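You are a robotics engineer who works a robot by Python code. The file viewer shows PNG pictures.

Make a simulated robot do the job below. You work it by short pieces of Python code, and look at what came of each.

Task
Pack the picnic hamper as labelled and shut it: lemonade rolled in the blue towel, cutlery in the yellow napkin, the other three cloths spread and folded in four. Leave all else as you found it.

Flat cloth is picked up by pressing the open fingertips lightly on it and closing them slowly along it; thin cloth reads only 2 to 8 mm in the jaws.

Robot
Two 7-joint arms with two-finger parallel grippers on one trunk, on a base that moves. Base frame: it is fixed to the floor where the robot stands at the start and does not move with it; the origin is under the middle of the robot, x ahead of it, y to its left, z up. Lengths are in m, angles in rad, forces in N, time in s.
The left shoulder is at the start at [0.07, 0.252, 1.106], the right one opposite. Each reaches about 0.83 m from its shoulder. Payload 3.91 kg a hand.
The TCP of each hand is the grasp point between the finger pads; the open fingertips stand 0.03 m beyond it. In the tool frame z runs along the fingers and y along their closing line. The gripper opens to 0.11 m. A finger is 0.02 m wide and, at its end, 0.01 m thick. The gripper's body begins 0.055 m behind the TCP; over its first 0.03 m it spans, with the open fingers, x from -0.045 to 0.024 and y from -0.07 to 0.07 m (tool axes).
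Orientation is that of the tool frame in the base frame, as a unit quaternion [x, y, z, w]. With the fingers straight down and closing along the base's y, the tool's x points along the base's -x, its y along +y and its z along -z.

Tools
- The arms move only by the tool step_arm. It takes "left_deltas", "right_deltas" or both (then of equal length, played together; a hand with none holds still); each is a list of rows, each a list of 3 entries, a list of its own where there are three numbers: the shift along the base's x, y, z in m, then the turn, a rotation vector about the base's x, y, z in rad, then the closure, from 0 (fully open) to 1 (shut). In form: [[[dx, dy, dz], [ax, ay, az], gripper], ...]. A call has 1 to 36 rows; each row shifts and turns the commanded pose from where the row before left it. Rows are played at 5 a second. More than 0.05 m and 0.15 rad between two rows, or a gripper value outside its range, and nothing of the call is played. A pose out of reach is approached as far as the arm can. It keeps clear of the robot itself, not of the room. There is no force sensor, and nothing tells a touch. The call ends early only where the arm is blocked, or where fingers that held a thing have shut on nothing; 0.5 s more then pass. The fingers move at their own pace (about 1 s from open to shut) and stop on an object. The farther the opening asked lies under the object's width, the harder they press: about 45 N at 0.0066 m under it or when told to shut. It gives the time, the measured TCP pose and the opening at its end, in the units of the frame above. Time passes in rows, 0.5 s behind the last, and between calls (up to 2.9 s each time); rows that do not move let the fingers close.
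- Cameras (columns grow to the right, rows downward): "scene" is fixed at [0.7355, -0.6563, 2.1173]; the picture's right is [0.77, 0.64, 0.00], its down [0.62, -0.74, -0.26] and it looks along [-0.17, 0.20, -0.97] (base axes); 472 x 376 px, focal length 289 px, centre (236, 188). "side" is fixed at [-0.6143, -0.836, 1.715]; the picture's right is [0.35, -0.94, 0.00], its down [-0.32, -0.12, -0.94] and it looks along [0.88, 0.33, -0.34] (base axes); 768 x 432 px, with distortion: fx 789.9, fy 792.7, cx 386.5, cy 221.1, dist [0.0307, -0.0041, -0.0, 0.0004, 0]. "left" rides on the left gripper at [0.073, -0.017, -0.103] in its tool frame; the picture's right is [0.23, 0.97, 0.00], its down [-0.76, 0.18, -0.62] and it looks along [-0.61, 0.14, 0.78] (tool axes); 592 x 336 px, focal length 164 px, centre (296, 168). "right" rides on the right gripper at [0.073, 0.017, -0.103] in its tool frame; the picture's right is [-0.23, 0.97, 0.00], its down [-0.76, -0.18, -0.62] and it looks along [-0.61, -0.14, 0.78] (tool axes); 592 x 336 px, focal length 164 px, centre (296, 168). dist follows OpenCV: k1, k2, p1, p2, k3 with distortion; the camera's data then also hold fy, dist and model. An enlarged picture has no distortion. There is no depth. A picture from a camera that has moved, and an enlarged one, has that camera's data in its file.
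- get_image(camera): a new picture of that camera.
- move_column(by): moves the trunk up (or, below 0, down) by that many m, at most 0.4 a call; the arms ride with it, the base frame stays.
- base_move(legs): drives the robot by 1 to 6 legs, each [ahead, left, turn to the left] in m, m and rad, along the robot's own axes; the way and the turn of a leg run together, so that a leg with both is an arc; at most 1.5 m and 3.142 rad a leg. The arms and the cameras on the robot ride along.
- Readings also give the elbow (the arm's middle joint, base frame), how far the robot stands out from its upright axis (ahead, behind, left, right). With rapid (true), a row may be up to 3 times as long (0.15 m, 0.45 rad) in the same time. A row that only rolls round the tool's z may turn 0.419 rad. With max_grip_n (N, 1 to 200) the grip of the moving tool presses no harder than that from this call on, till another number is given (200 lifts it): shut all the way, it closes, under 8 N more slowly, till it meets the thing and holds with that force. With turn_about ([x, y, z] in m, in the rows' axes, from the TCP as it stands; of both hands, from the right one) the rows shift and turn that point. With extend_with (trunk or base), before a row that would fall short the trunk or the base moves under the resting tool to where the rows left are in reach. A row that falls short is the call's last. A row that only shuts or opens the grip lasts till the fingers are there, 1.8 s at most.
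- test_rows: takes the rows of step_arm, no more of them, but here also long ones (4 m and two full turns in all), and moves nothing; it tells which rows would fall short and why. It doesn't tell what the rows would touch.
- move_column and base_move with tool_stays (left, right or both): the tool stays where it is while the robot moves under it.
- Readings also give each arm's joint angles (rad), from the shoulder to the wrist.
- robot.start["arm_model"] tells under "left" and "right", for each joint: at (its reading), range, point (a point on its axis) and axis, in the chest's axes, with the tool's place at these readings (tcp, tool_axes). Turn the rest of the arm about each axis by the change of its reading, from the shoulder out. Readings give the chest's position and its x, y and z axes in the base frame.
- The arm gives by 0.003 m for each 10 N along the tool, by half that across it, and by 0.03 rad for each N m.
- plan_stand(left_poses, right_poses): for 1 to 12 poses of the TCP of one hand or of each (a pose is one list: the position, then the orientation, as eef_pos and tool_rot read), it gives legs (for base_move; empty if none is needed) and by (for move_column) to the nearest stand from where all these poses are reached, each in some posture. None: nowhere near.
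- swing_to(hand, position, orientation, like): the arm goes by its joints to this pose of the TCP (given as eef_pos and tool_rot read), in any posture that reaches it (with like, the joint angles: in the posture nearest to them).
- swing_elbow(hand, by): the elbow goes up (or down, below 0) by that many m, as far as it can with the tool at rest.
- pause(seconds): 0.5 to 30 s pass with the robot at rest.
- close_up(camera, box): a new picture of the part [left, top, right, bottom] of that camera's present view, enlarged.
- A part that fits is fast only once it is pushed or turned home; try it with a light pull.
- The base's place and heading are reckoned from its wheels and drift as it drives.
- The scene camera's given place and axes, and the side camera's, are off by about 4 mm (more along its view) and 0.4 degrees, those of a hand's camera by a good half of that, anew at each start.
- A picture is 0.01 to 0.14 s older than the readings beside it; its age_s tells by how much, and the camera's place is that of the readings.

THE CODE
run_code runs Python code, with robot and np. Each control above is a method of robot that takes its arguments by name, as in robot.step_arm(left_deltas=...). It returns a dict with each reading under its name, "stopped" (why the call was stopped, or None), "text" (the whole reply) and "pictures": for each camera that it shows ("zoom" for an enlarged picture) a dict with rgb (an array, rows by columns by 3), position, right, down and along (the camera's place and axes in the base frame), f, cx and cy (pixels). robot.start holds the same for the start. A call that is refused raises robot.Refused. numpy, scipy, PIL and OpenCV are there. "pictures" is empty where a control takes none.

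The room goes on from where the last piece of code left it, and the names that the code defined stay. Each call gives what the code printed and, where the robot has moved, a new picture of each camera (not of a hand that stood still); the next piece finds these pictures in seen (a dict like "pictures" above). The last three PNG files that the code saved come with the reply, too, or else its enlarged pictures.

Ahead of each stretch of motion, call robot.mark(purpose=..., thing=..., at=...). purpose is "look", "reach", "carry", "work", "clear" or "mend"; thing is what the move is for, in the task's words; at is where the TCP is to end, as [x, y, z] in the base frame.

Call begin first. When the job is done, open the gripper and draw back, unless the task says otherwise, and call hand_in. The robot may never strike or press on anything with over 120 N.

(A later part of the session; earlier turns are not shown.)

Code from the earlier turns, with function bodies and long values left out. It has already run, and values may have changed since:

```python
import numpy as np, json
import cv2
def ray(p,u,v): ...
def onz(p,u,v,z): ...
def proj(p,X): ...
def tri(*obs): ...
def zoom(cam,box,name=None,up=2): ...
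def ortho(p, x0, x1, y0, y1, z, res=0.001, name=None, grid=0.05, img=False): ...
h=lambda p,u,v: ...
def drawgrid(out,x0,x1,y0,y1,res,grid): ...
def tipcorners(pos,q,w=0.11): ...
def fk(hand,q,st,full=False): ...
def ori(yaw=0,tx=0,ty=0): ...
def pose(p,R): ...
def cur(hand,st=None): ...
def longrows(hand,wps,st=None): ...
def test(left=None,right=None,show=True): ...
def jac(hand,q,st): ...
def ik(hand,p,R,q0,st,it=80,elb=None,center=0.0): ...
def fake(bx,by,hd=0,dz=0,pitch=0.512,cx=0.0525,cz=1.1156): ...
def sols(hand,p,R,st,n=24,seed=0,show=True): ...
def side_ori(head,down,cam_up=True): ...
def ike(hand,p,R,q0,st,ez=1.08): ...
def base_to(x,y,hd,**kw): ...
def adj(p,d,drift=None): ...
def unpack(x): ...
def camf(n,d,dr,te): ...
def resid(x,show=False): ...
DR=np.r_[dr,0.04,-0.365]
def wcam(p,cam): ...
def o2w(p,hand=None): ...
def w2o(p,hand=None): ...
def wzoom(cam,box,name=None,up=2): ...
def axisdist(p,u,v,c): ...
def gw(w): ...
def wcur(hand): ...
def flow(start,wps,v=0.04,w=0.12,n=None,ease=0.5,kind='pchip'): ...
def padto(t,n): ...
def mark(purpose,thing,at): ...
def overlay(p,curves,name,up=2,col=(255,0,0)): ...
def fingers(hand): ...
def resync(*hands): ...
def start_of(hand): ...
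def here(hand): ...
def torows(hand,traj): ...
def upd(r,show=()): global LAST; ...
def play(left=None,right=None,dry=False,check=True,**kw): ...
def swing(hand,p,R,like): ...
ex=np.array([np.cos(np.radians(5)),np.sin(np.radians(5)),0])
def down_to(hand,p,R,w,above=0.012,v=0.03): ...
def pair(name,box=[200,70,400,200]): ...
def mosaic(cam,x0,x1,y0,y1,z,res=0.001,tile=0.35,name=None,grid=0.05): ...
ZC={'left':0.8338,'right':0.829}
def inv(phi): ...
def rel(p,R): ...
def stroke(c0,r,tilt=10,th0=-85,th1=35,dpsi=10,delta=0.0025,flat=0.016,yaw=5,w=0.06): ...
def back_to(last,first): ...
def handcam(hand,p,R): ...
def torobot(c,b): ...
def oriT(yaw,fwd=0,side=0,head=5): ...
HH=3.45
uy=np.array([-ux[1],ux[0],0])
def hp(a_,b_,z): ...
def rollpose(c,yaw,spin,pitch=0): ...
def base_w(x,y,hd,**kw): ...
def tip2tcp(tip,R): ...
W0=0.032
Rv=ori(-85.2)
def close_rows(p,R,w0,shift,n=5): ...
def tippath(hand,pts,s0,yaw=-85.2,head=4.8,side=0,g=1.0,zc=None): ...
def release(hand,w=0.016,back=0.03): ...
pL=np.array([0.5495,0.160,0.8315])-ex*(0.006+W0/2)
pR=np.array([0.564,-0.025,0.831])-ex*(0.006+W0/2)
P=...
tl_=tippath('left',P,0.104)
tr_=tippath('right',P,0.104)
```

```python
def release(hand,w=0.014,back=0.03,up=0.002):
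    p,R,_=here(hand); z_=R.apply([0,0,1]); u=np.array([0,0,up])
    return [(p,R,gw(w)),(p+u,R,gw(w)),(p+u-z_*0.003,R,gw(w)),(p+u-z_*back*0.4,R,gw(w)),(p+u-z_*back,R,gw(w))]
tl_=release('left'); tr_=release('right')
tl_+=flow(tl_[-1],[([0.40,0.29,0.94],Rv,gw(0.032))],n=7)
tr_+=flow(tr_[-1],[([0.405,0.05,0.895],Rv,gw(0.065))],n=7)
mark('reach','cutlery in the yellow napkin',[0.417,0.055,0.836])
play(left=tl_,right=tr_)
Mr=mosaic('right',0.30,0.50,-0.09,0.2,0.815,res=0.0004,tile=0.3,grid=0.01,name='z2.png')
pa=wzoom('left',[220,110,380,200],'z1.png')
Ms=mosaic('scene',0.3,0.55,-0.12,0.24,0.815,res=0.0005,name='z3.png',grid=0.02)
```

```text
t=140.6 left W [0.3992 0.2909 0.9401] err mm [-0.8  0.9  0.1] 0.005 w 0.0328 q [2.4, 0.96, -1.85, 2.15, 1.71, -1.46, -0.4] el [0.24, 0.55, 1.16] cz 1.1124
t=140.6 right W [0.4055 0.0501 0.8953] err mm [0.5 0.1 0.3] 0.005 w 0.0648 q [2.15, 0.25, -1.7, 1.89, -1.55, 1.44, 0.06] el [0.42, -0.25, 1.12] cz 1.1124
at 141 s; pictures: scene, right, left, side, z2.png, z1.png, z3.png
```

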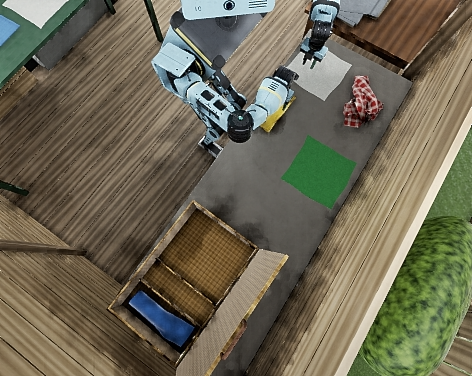

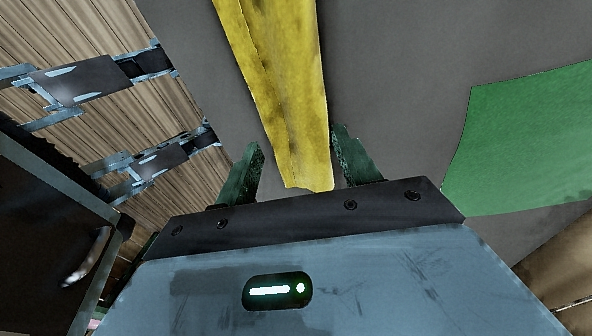

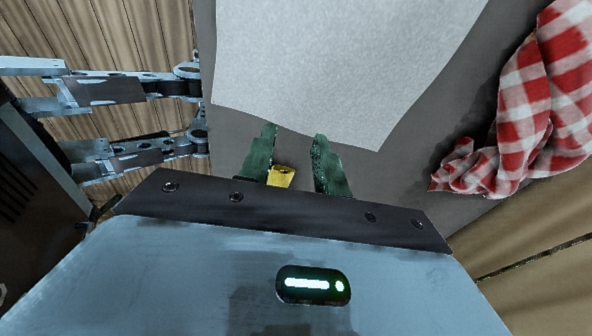

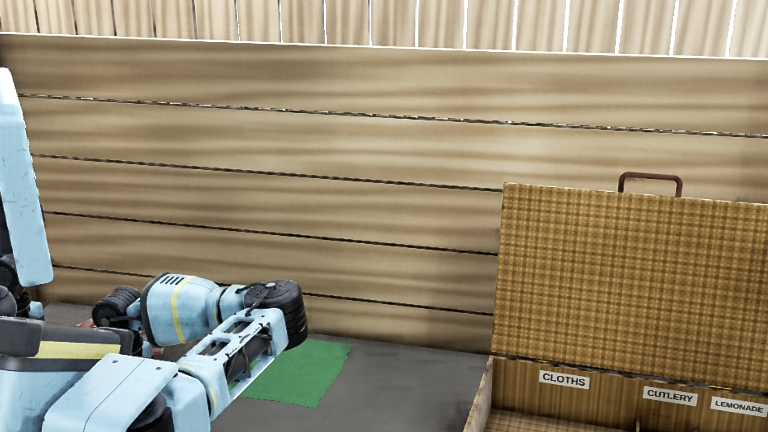

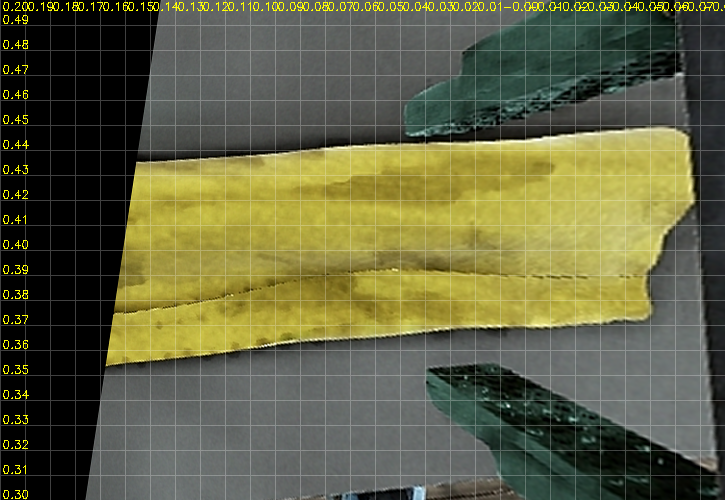

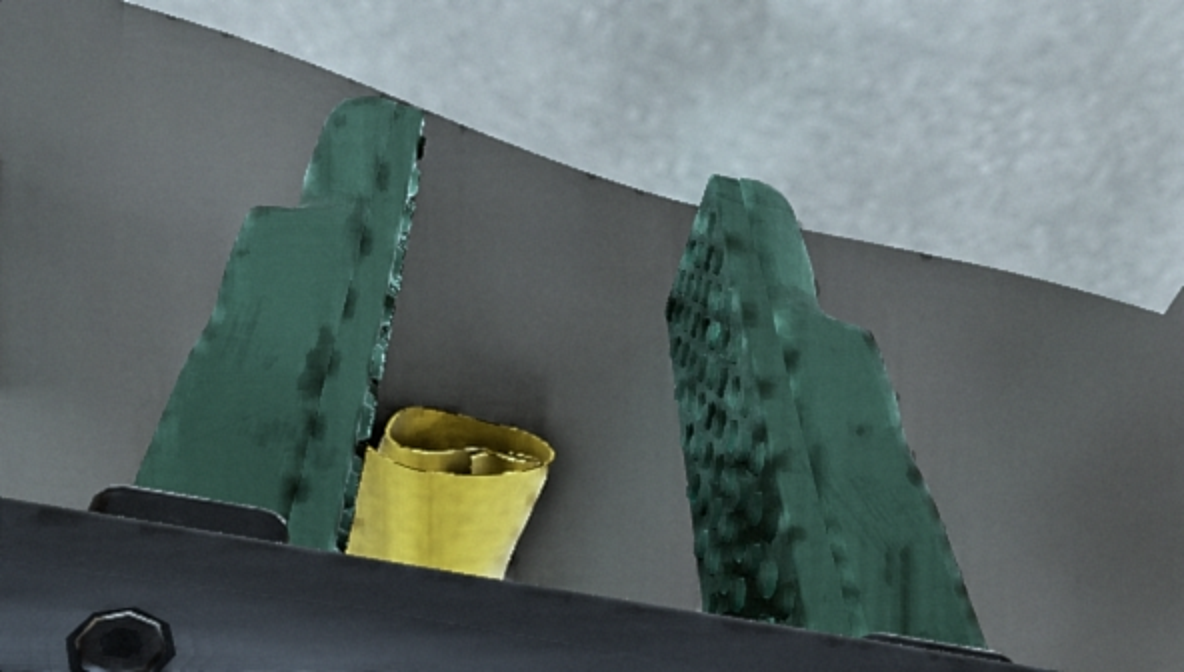

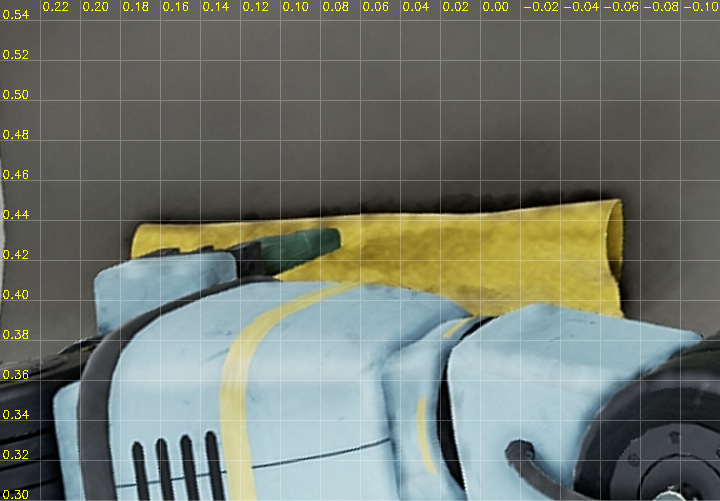

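```python
Pb=np.array([0.422,0.058,0.8355])
t=flow(here('right'),[(Pb+[0,0,0.025],Rv,gw(0.06)),(Pb+[0,0,0.005],Rv,gw(0.06))],v=0.015)
play(right=t)
pb=wzoom('right',[160,0,440,200],'z2.png'); pa=wzoom('left',[220,110,380,200],'z1.png')
```

```text
t=142.0 right W [0.4225 0.0577 0.8406] err mm [ 0.5 -0.3  0.1] 0.005 w 0.0617 q [2.06, 0.22, -1.77, 1.79, -1.64, 1.37, 0.01] el [0.42, -0.24, 1.09] cz 1.1123
at 142 s; pictures: scene, right, side, z2.png, z1.png
```

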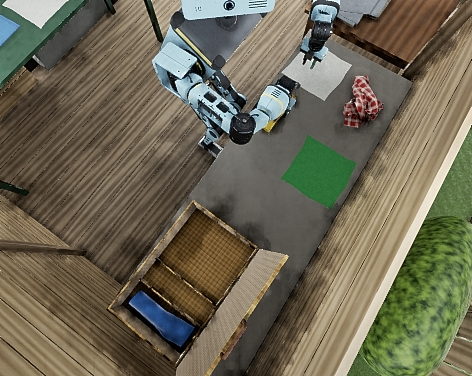

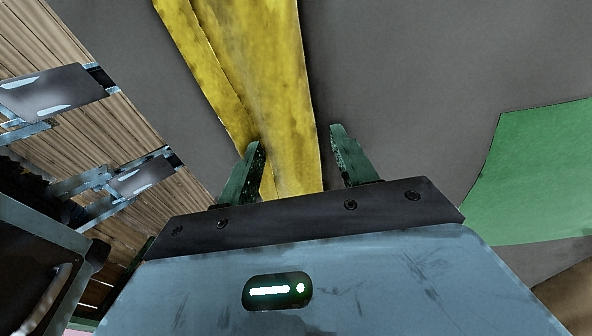

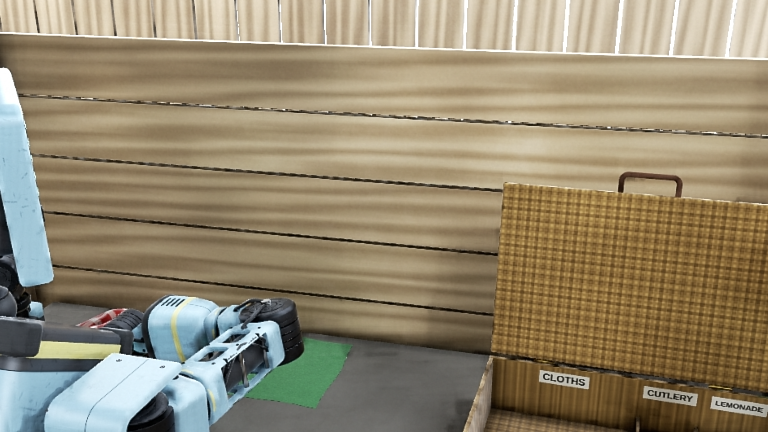

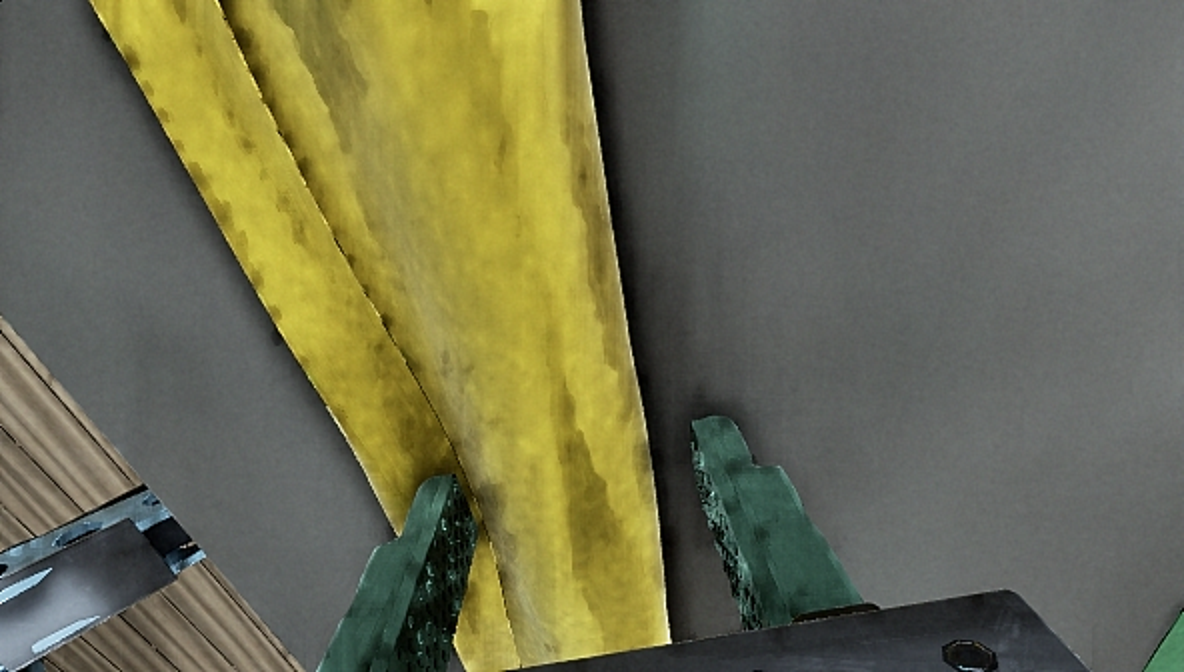

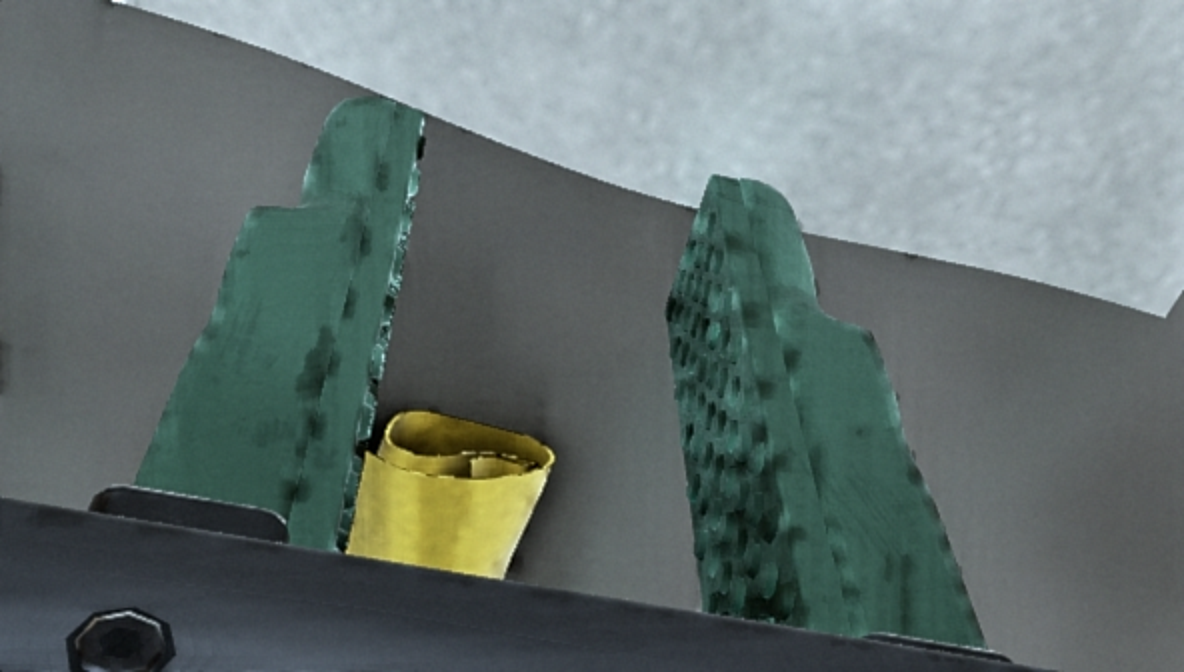

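```python
Pb=np.array([0.422,0.058,0.8348]); sh=-ex*0.004
t=[(Pb+[0,0,0.002],Rv,gw(0.058)),(Pb,Rv,gw(0.052)),(Pb+sh*0.3,Rv,gw(0.045)),(Pb+sh*0.6,Rv,gw(0.038)),(Pb+sh,Rv,gw(0.031)),(Pb+sh,Rv,1.0),(Pb+sh,Rv,1.0)]
play(right=t,max_grip_n=18)
pb=wzoom('right',[160,0,440,200],'z2.png'); pa=wzoom('left',[220,110,380,200],'z1.png')
```

```text
t=145.0 right W [0.4185 0.058  0.8355] err mm [0.5 0.3 0.7] 0.004 w 0.0164 q [2.05, 0.22, -1.78, 1.8, -1.66, 1.37, 0.02] el [0.42, -0.24, 1.08] cz 1.1123
at 145 s; pictures: scene, right, side, z2.png, z1.png
```

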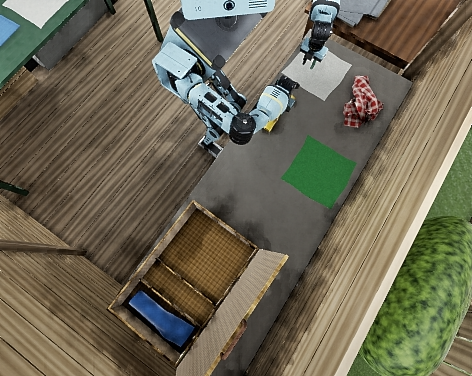

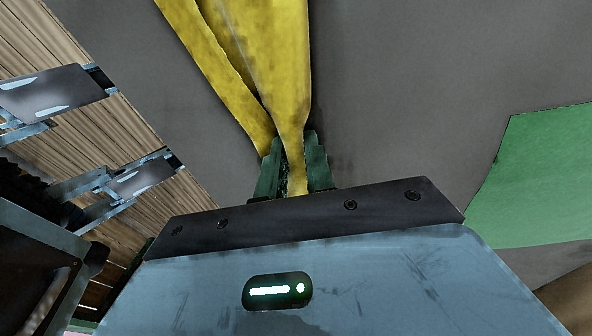

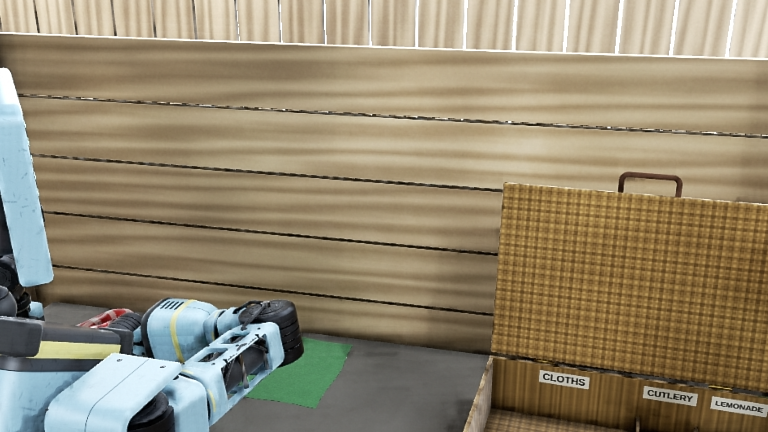

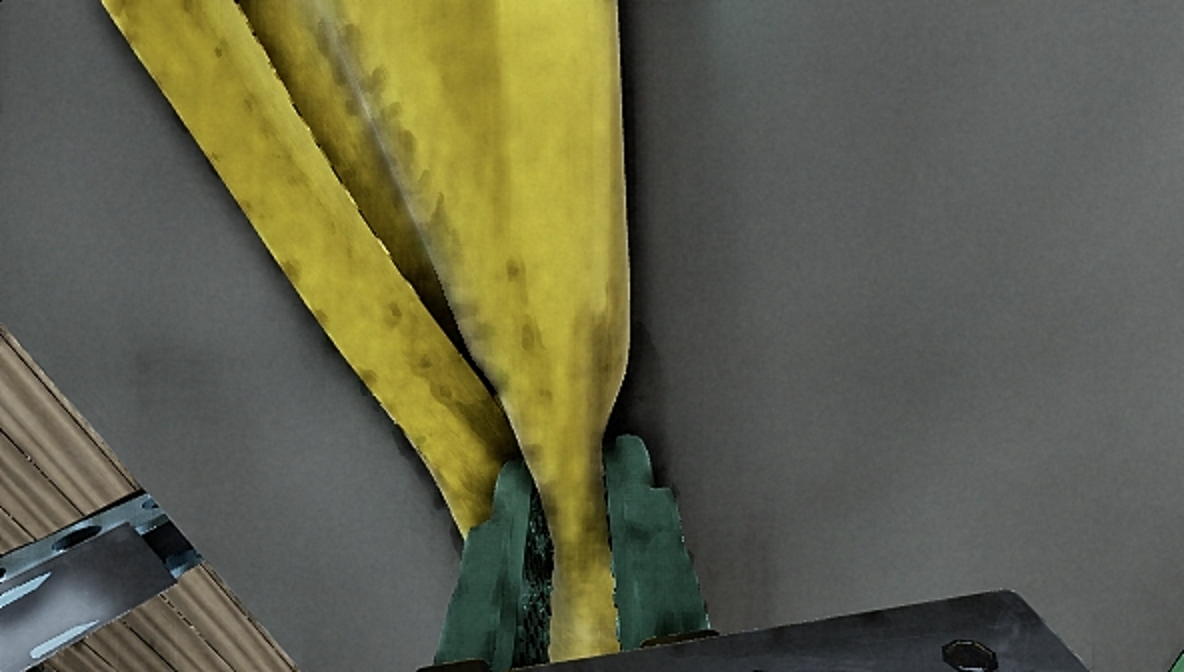

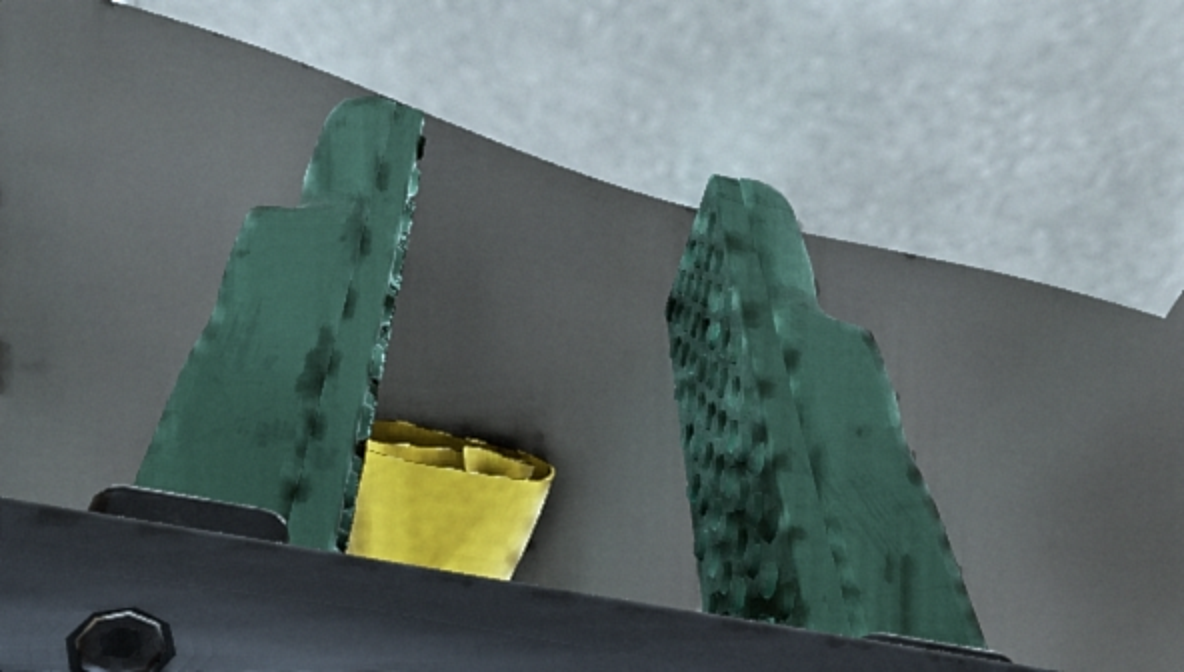

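```python
mark('carry','cutlery in the yellow napkin',hp(0.166,0.342,0.845))
t=flow(here('right'),[(Pb+sh+[0,-0.003,0.03],Rv,1),(Pb+sh+[0.01,-0.05,0.09],Rv,1)],v=0.02)
play(right=t)
pb=wzoom('right',[160,0,440,200],'z2.png'); ps=wzoom('scene',[240,70,310,135],'z1.png'); ps=wzoom('side',[150,300,350,420],'z3.png',1)
```

```text
t=146.7 right W [0.4283 0.0073 0.9254] err mm [ 0.3 -0.4  0.6] 0.006 w 0.0164 q [2.2, 0.39, -1.67, 1.93, -1.49, 1.48, -0.04] el [0.41, -0.3, 1.14] cz 1.1138
at 147 s; pictures: scene, right, side, z2.png, z1.png, z3.png
```

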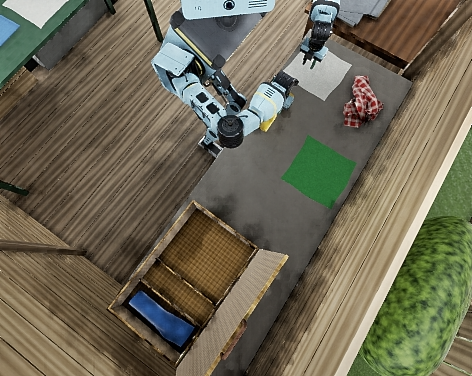

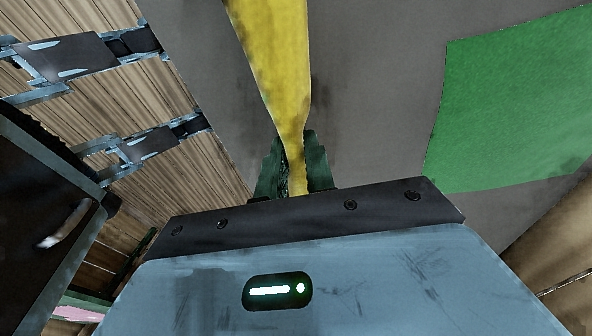

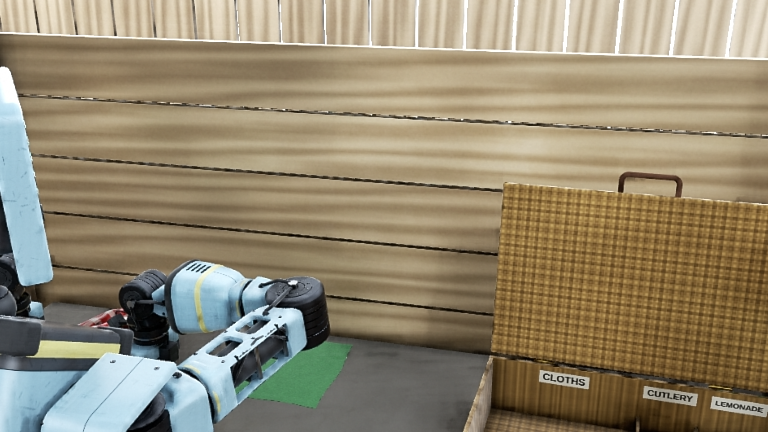

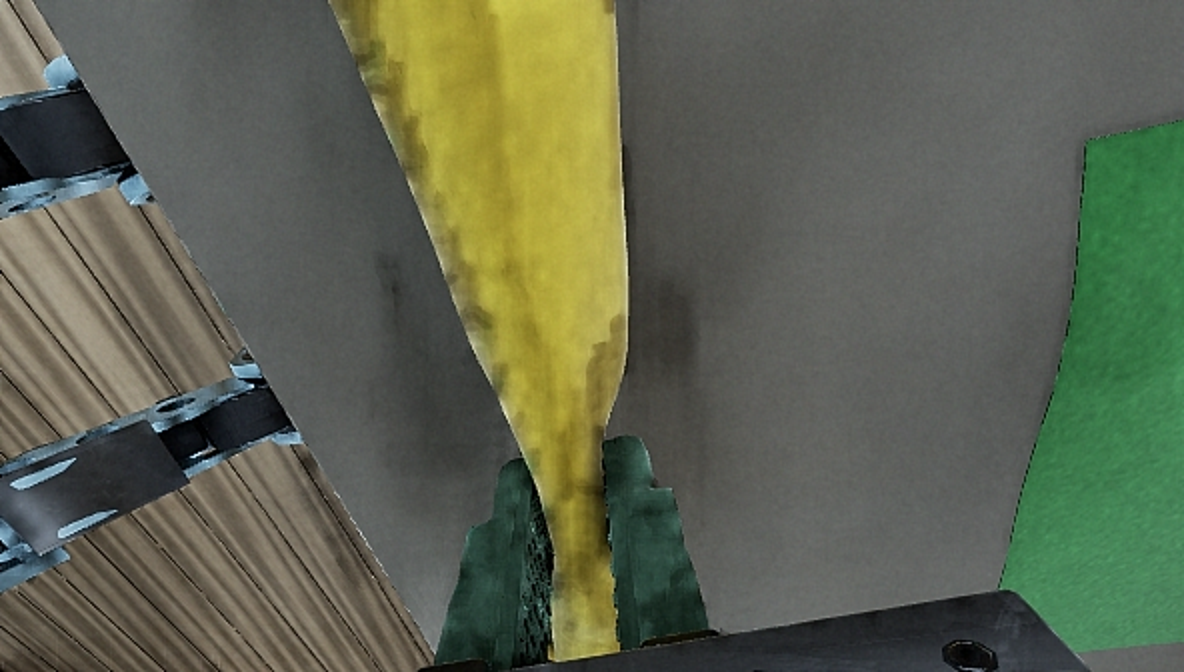

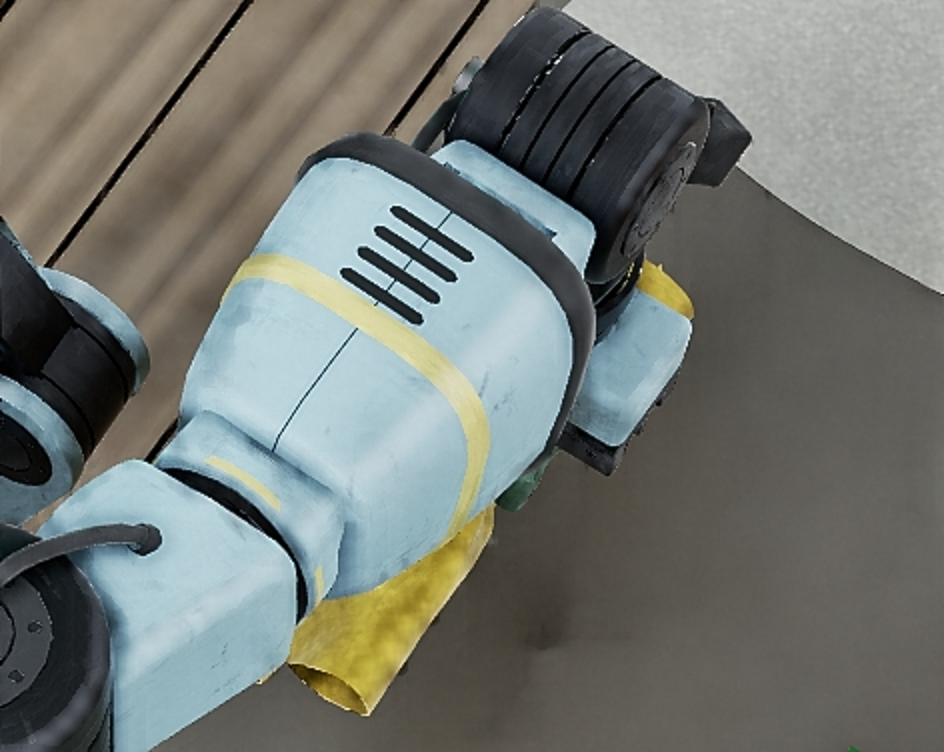

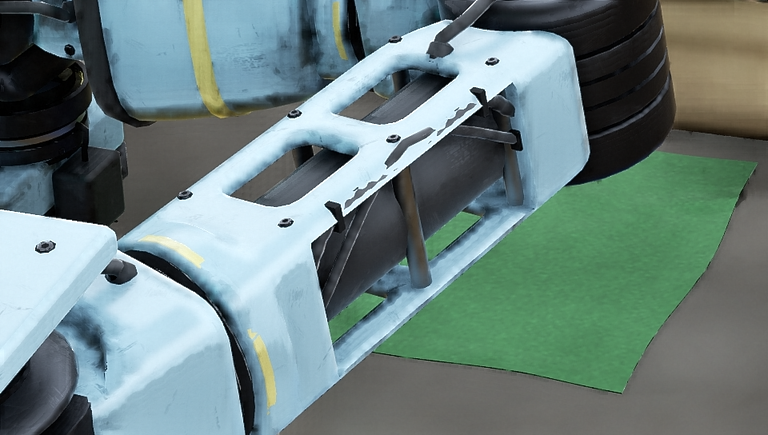

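```python
base_w(0.16,-0.22,0.06)
print(wcur('left')[0],wcur('right')[0])
Ml=mosaic('left',0.5,0.95,-0.3,0.2,0.803,res=0.0007,name='z1.png',tile=0.25,grid=0.02)
Mr=mosaic('right',0.4,0.95,-0.7,-0.1,0.803,res=0.0007,name='z2.png',tile=0.3,grid=0.02)
ps=wzoom('side',[330,280,530,420],'z3.png',1)
```

```text
base [0.1577, -0.2125, 0.048] out [0.49, 0.3, 0.58, 0.41] chest [0.2127, -0.2098, 1.1138] t 158.2
[0.56807611 0.04692898 0.94044674] [ 0.58956911 -0.23655415  0.92484382]
at 159 s; pictures: scene, right, left, side, z1.png, z2.png, z3.png
```

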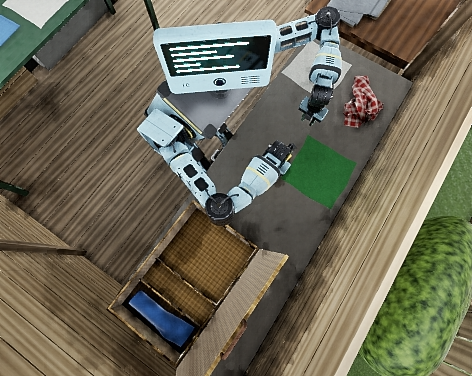

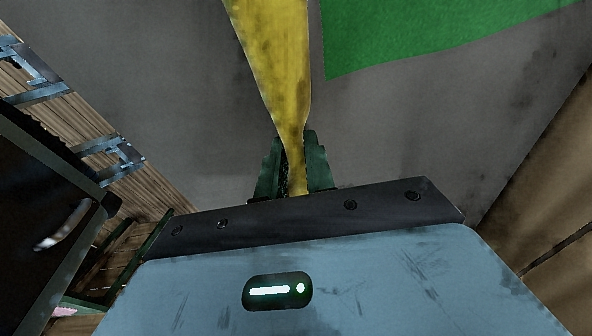

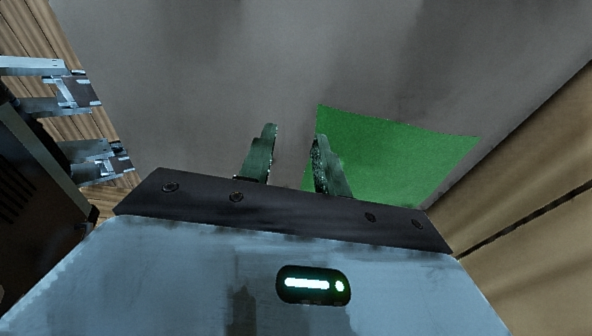

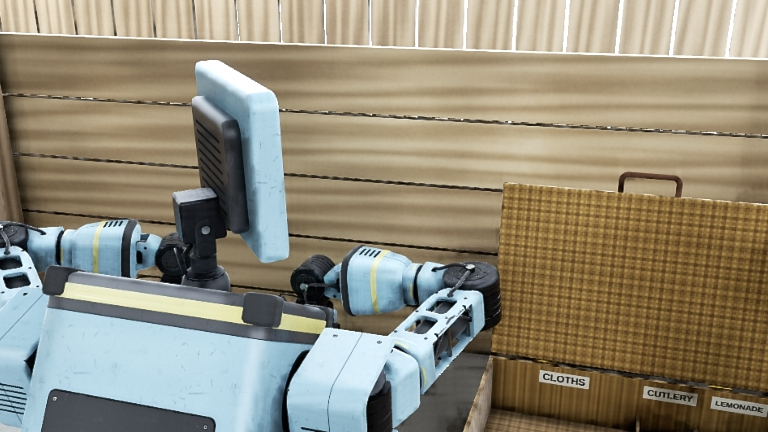

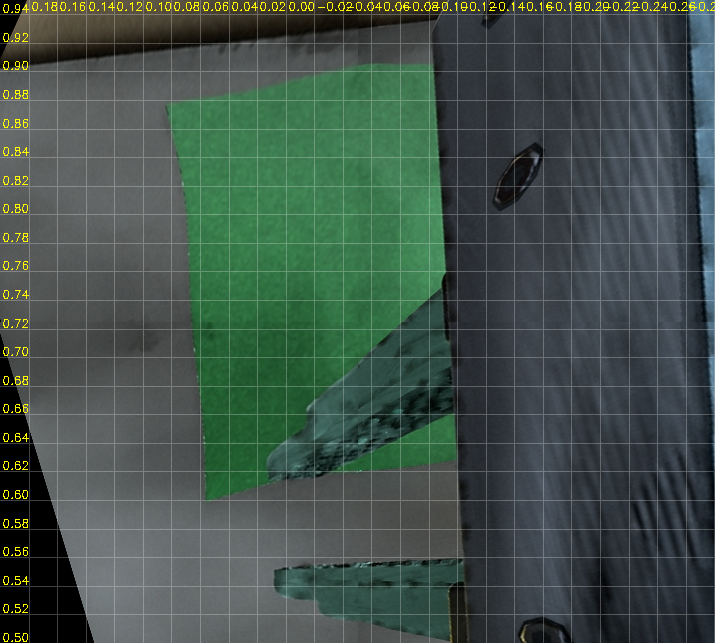

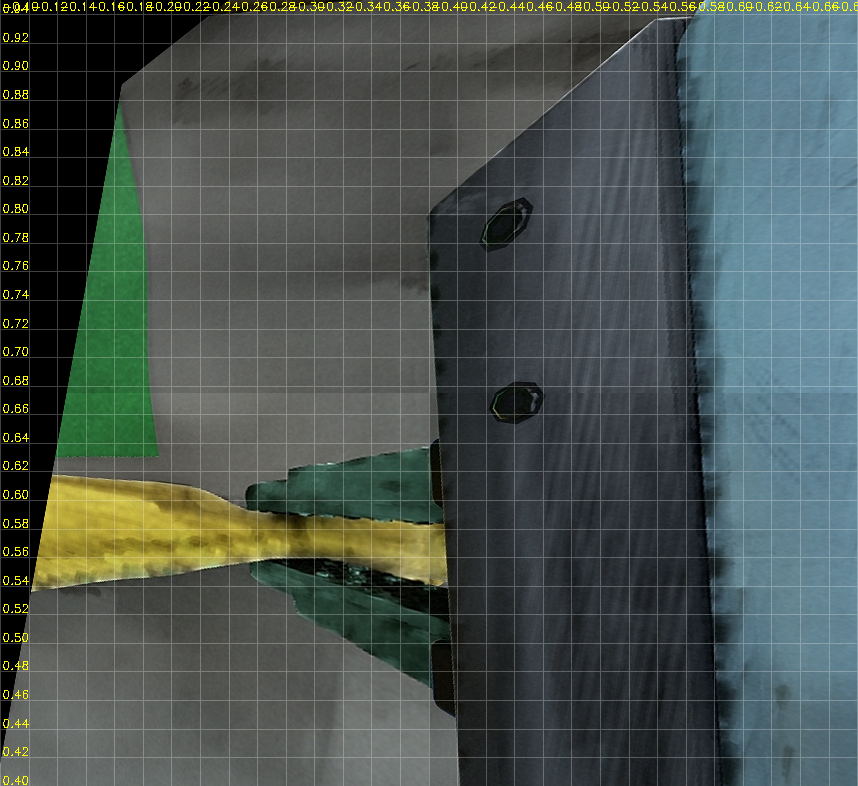

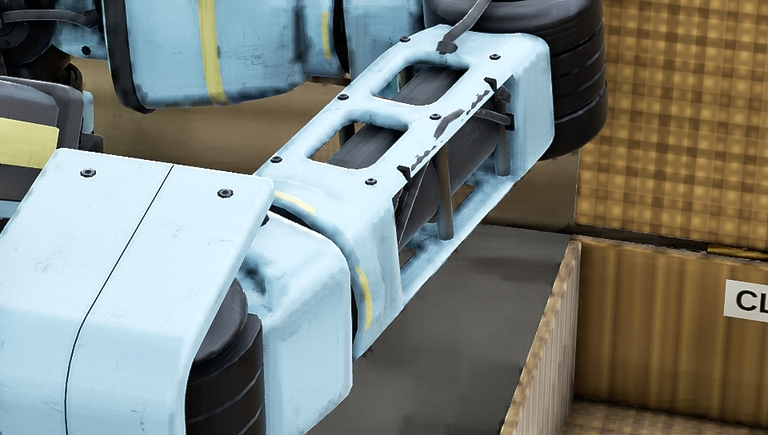

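```python
def drawgrid(out,x0,x1,y0,y1,res,grid):
    if not grid: return out
    ov=out.copy(); lab=grid*int(np.ceil(48*res/grid))
    for x in np.arange(np.ceil(x0/grid)*grid,x1,grid):
        r=int(round((x1-x)/res)); cv2.line(ov,(0,r),(out.shape[1],r),(255,255,255),1)
    for y in np.arange(np.ceil(y0/grid)*grid,y1,grid):
        c=int(round((y1-y)/res)); cv2.line(ov,(c,0),(c,out.shape[0]),(255,255,255),1)
    out=cv2.addWeighted(ov,0.2,out,0.8,0)
    for x in np.arange(np.ceil(x0/lab)*lab,x1,lab):
        r=int(round((x1-x)/res)); cv2.line(out,(0,r),(12,r),(255,0,255),1); cv2.putText(out,'%.2f'%x,(14,r+4),cv2.FONT_HERSHEY_SIMPLEX,0.38,(255,0,255),1)
    for y in np.arange(np.ceil(y0/lab)*lab,y1,lab):
        c=int(round((y1-y)/res)); cv2.line(out,(c,0),(c,10),(255,0,255),1); cv2.putText(out,'%.2f'%y,(c-16,21),cv2.FONT_HERSHEY_SIMPLEX,0.38,(255,0,255),1)
    return out
DR[0]+=0.004; DR[1]-=0.006
Rc=ori(-180+HH)
CC=hp(0.166,0.3415,0.0)
W=[([0.59,-0.36,1.02],oriT(-105,0,0),1),([0.59,-0.62,1.035],oriT(-145,5,-5),1),(CC-uy*0.018+[0,0,0.965],Rc,1)]
r=test(right=[(w2o(p,'right'),R,g) for p,R,g in W+[(CC-uy*0.02+[0,0,0.89],Rc,1),(CC+uy*0.015+[0,0,0.845],Rc,1)]])
t=flow(here('right'),W[:2]+[(CC+[0,0.05,1.01],oriT(-170,3,-5),1)]+W[2:],v=0.045,w=0.13)
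if 'every' in r['text']:
    play(right=t)
    Mr=mosaic('right',0.42,0.8,-1.05,-0.75,0.847,res=0.0005,name='z1.png',tile=0.25,grid=0.01)
    Ms=mosaic('scene',0.42,0.8,-1.05,-0.75,0.847,res=0.0005,name='z2.png',grid=0.01)
    ps=wzoom('side',[560,300,768,432],'z3.png',1)
```

```text
every row is in reach
t=163.1 right W [ 0.606  -0.9163  0.9642] err mm [-0.6 -0.2 -0.8] 0.007 w 0.0164 q [2.24, 1.46, -1.61, 1.1, -1.61, 1.68, -0.38] el [0.32, -0.78, 1.12] cz 1.1171
at 164 s; pictures: scene, right, side, z1.png, z2.png, z3.png
```

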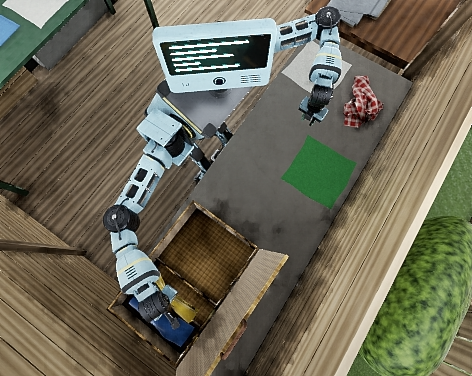

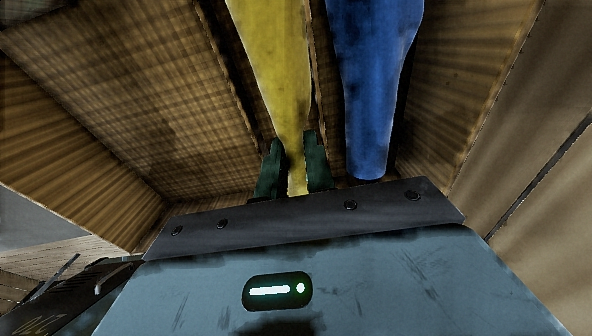

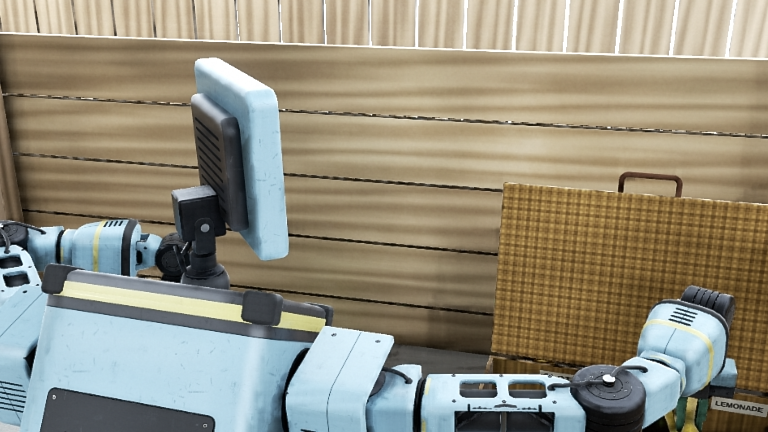

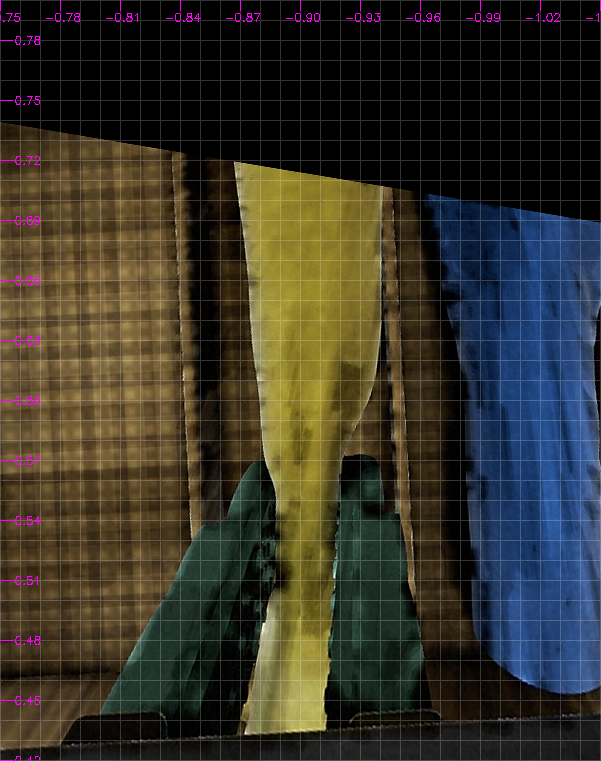

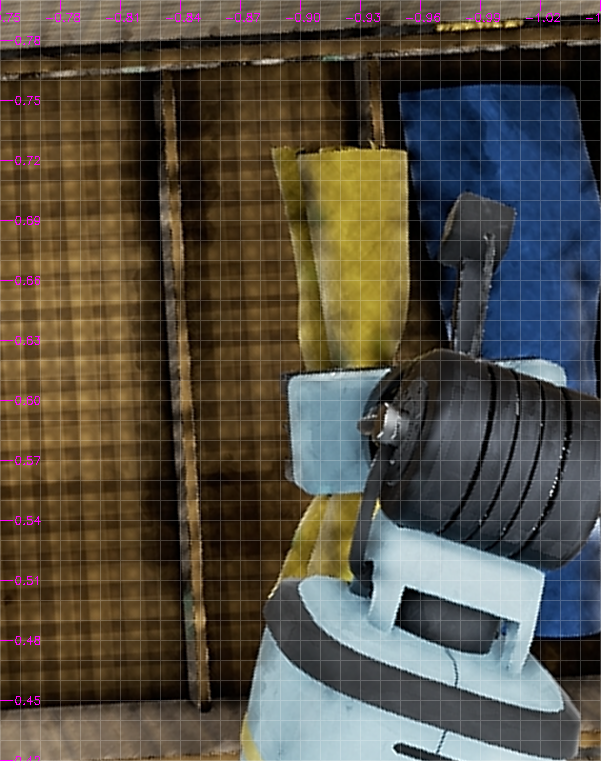

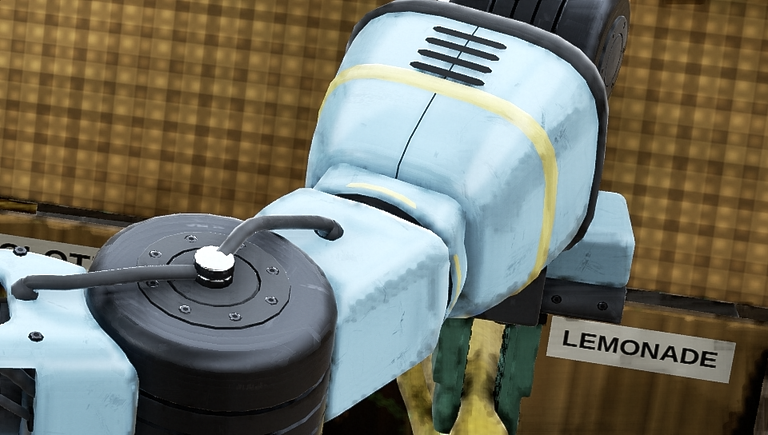

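```python
def cz(dy,z): return (CC+uy*dy+[0,0,z],Rc,1)
t=flow(here('right'),[cz(-0.019,0.895),cz(-0.014,0.877),cz(0.0,0.862),cz(0.011,0.852),cz(0.016,0.8465)],v=0.014)
play(right=t)
Ms=mosaic('scene',0.42,0.8,-1.05,-0.75,0.83,res=0.0005,name='z2.png',grid=0.01)
pb=wzoom('right',[160,0,440,200],'z1.png')
```

```text
t=167.0 right W [ 0.6046 -0.8817  0.848 ] err mm [0.1 0.5 1.5] 0.008 w 0.0164 q [1.98, 1.49, -1.7, 1.26, -1.51, 1.35, -0.26] el [0.31, -0.79, 1.1] cz 1.1171
at 167 s; pictures: scene, right, side, z2.png, z1.png
```

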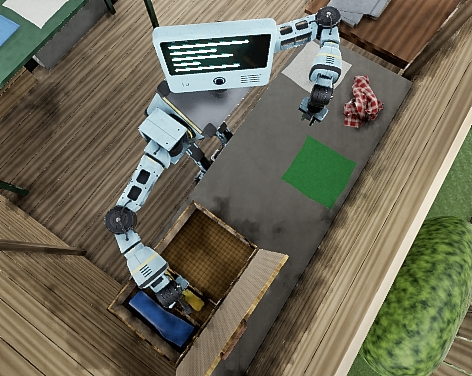

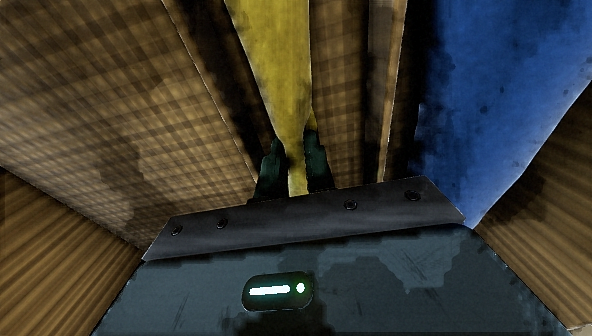

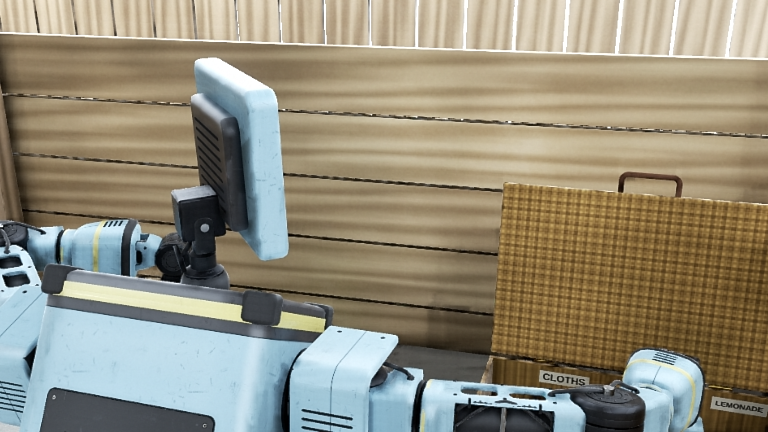

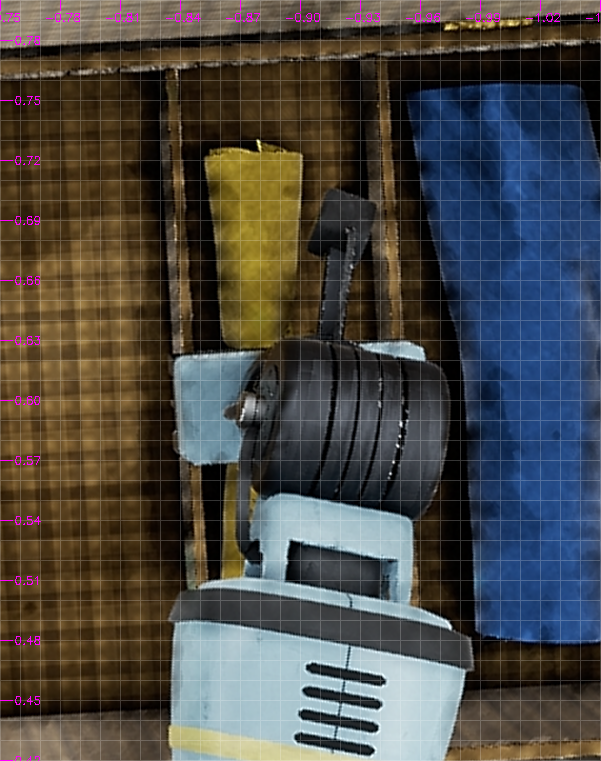

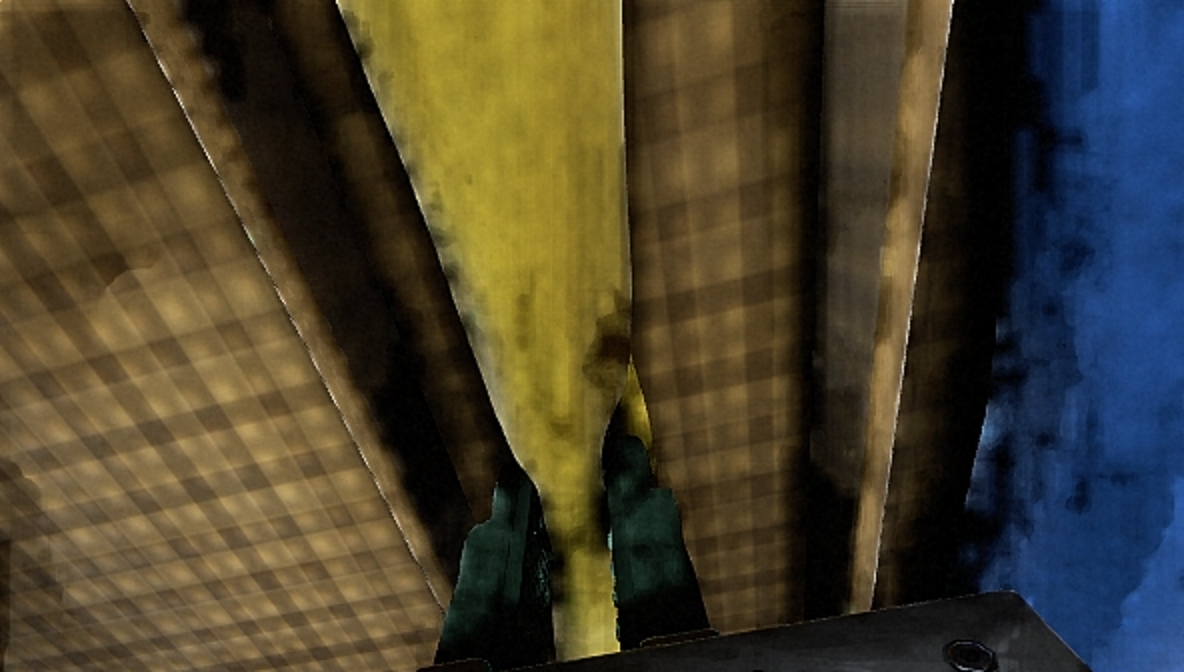

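```python
p=wcur('right')[0]; p[2]=0.848
t=[(p,Rc,gw(0.022)),(p-uy*0.001,Rc,gw(0.03)),(p-uy*0.002,Rc,gw(0.032)),(p-uy*0.002+[0,0,0.012],Rc,gw(0.032)),(p-uy*0.002+[0,0,0.035],Rc,gw(0.032))]
mark('clear','cutlery in the yellow napkin',[0.6,-0.8,1.0])
t+=flow(t[-1],[(p+[0,0.02,0.11],Rc,gw(0.034)),([0.61,-0.66,1.0],oriT(-150,5,0),gw(0.04))],v=0.045)
play(right=t)
Ms=mosaic('scene',0.42,0.8,-1.1,-0.75,0.83,res=0.0005,name='z2.png',grid=0.05)
Mg=mosaic('scene',0.56,0.95,-0.26,0.13,0.803,res=0.0005,name='z1.png',grid=0.01)
```

```text
t=170.0 right W [ 0.61   -0.6588  1.0005] err mm [-0.   1.2  0.5] 0.005 w 0.0403 q [2.11, 1.47, -1.36, 1.97, -1.52, 1.72, 0.03] el [0.32, -0.79, 1.12] cz 1.117
at 170 s; pictures: scene, right, side, z2.png, z1.png
```

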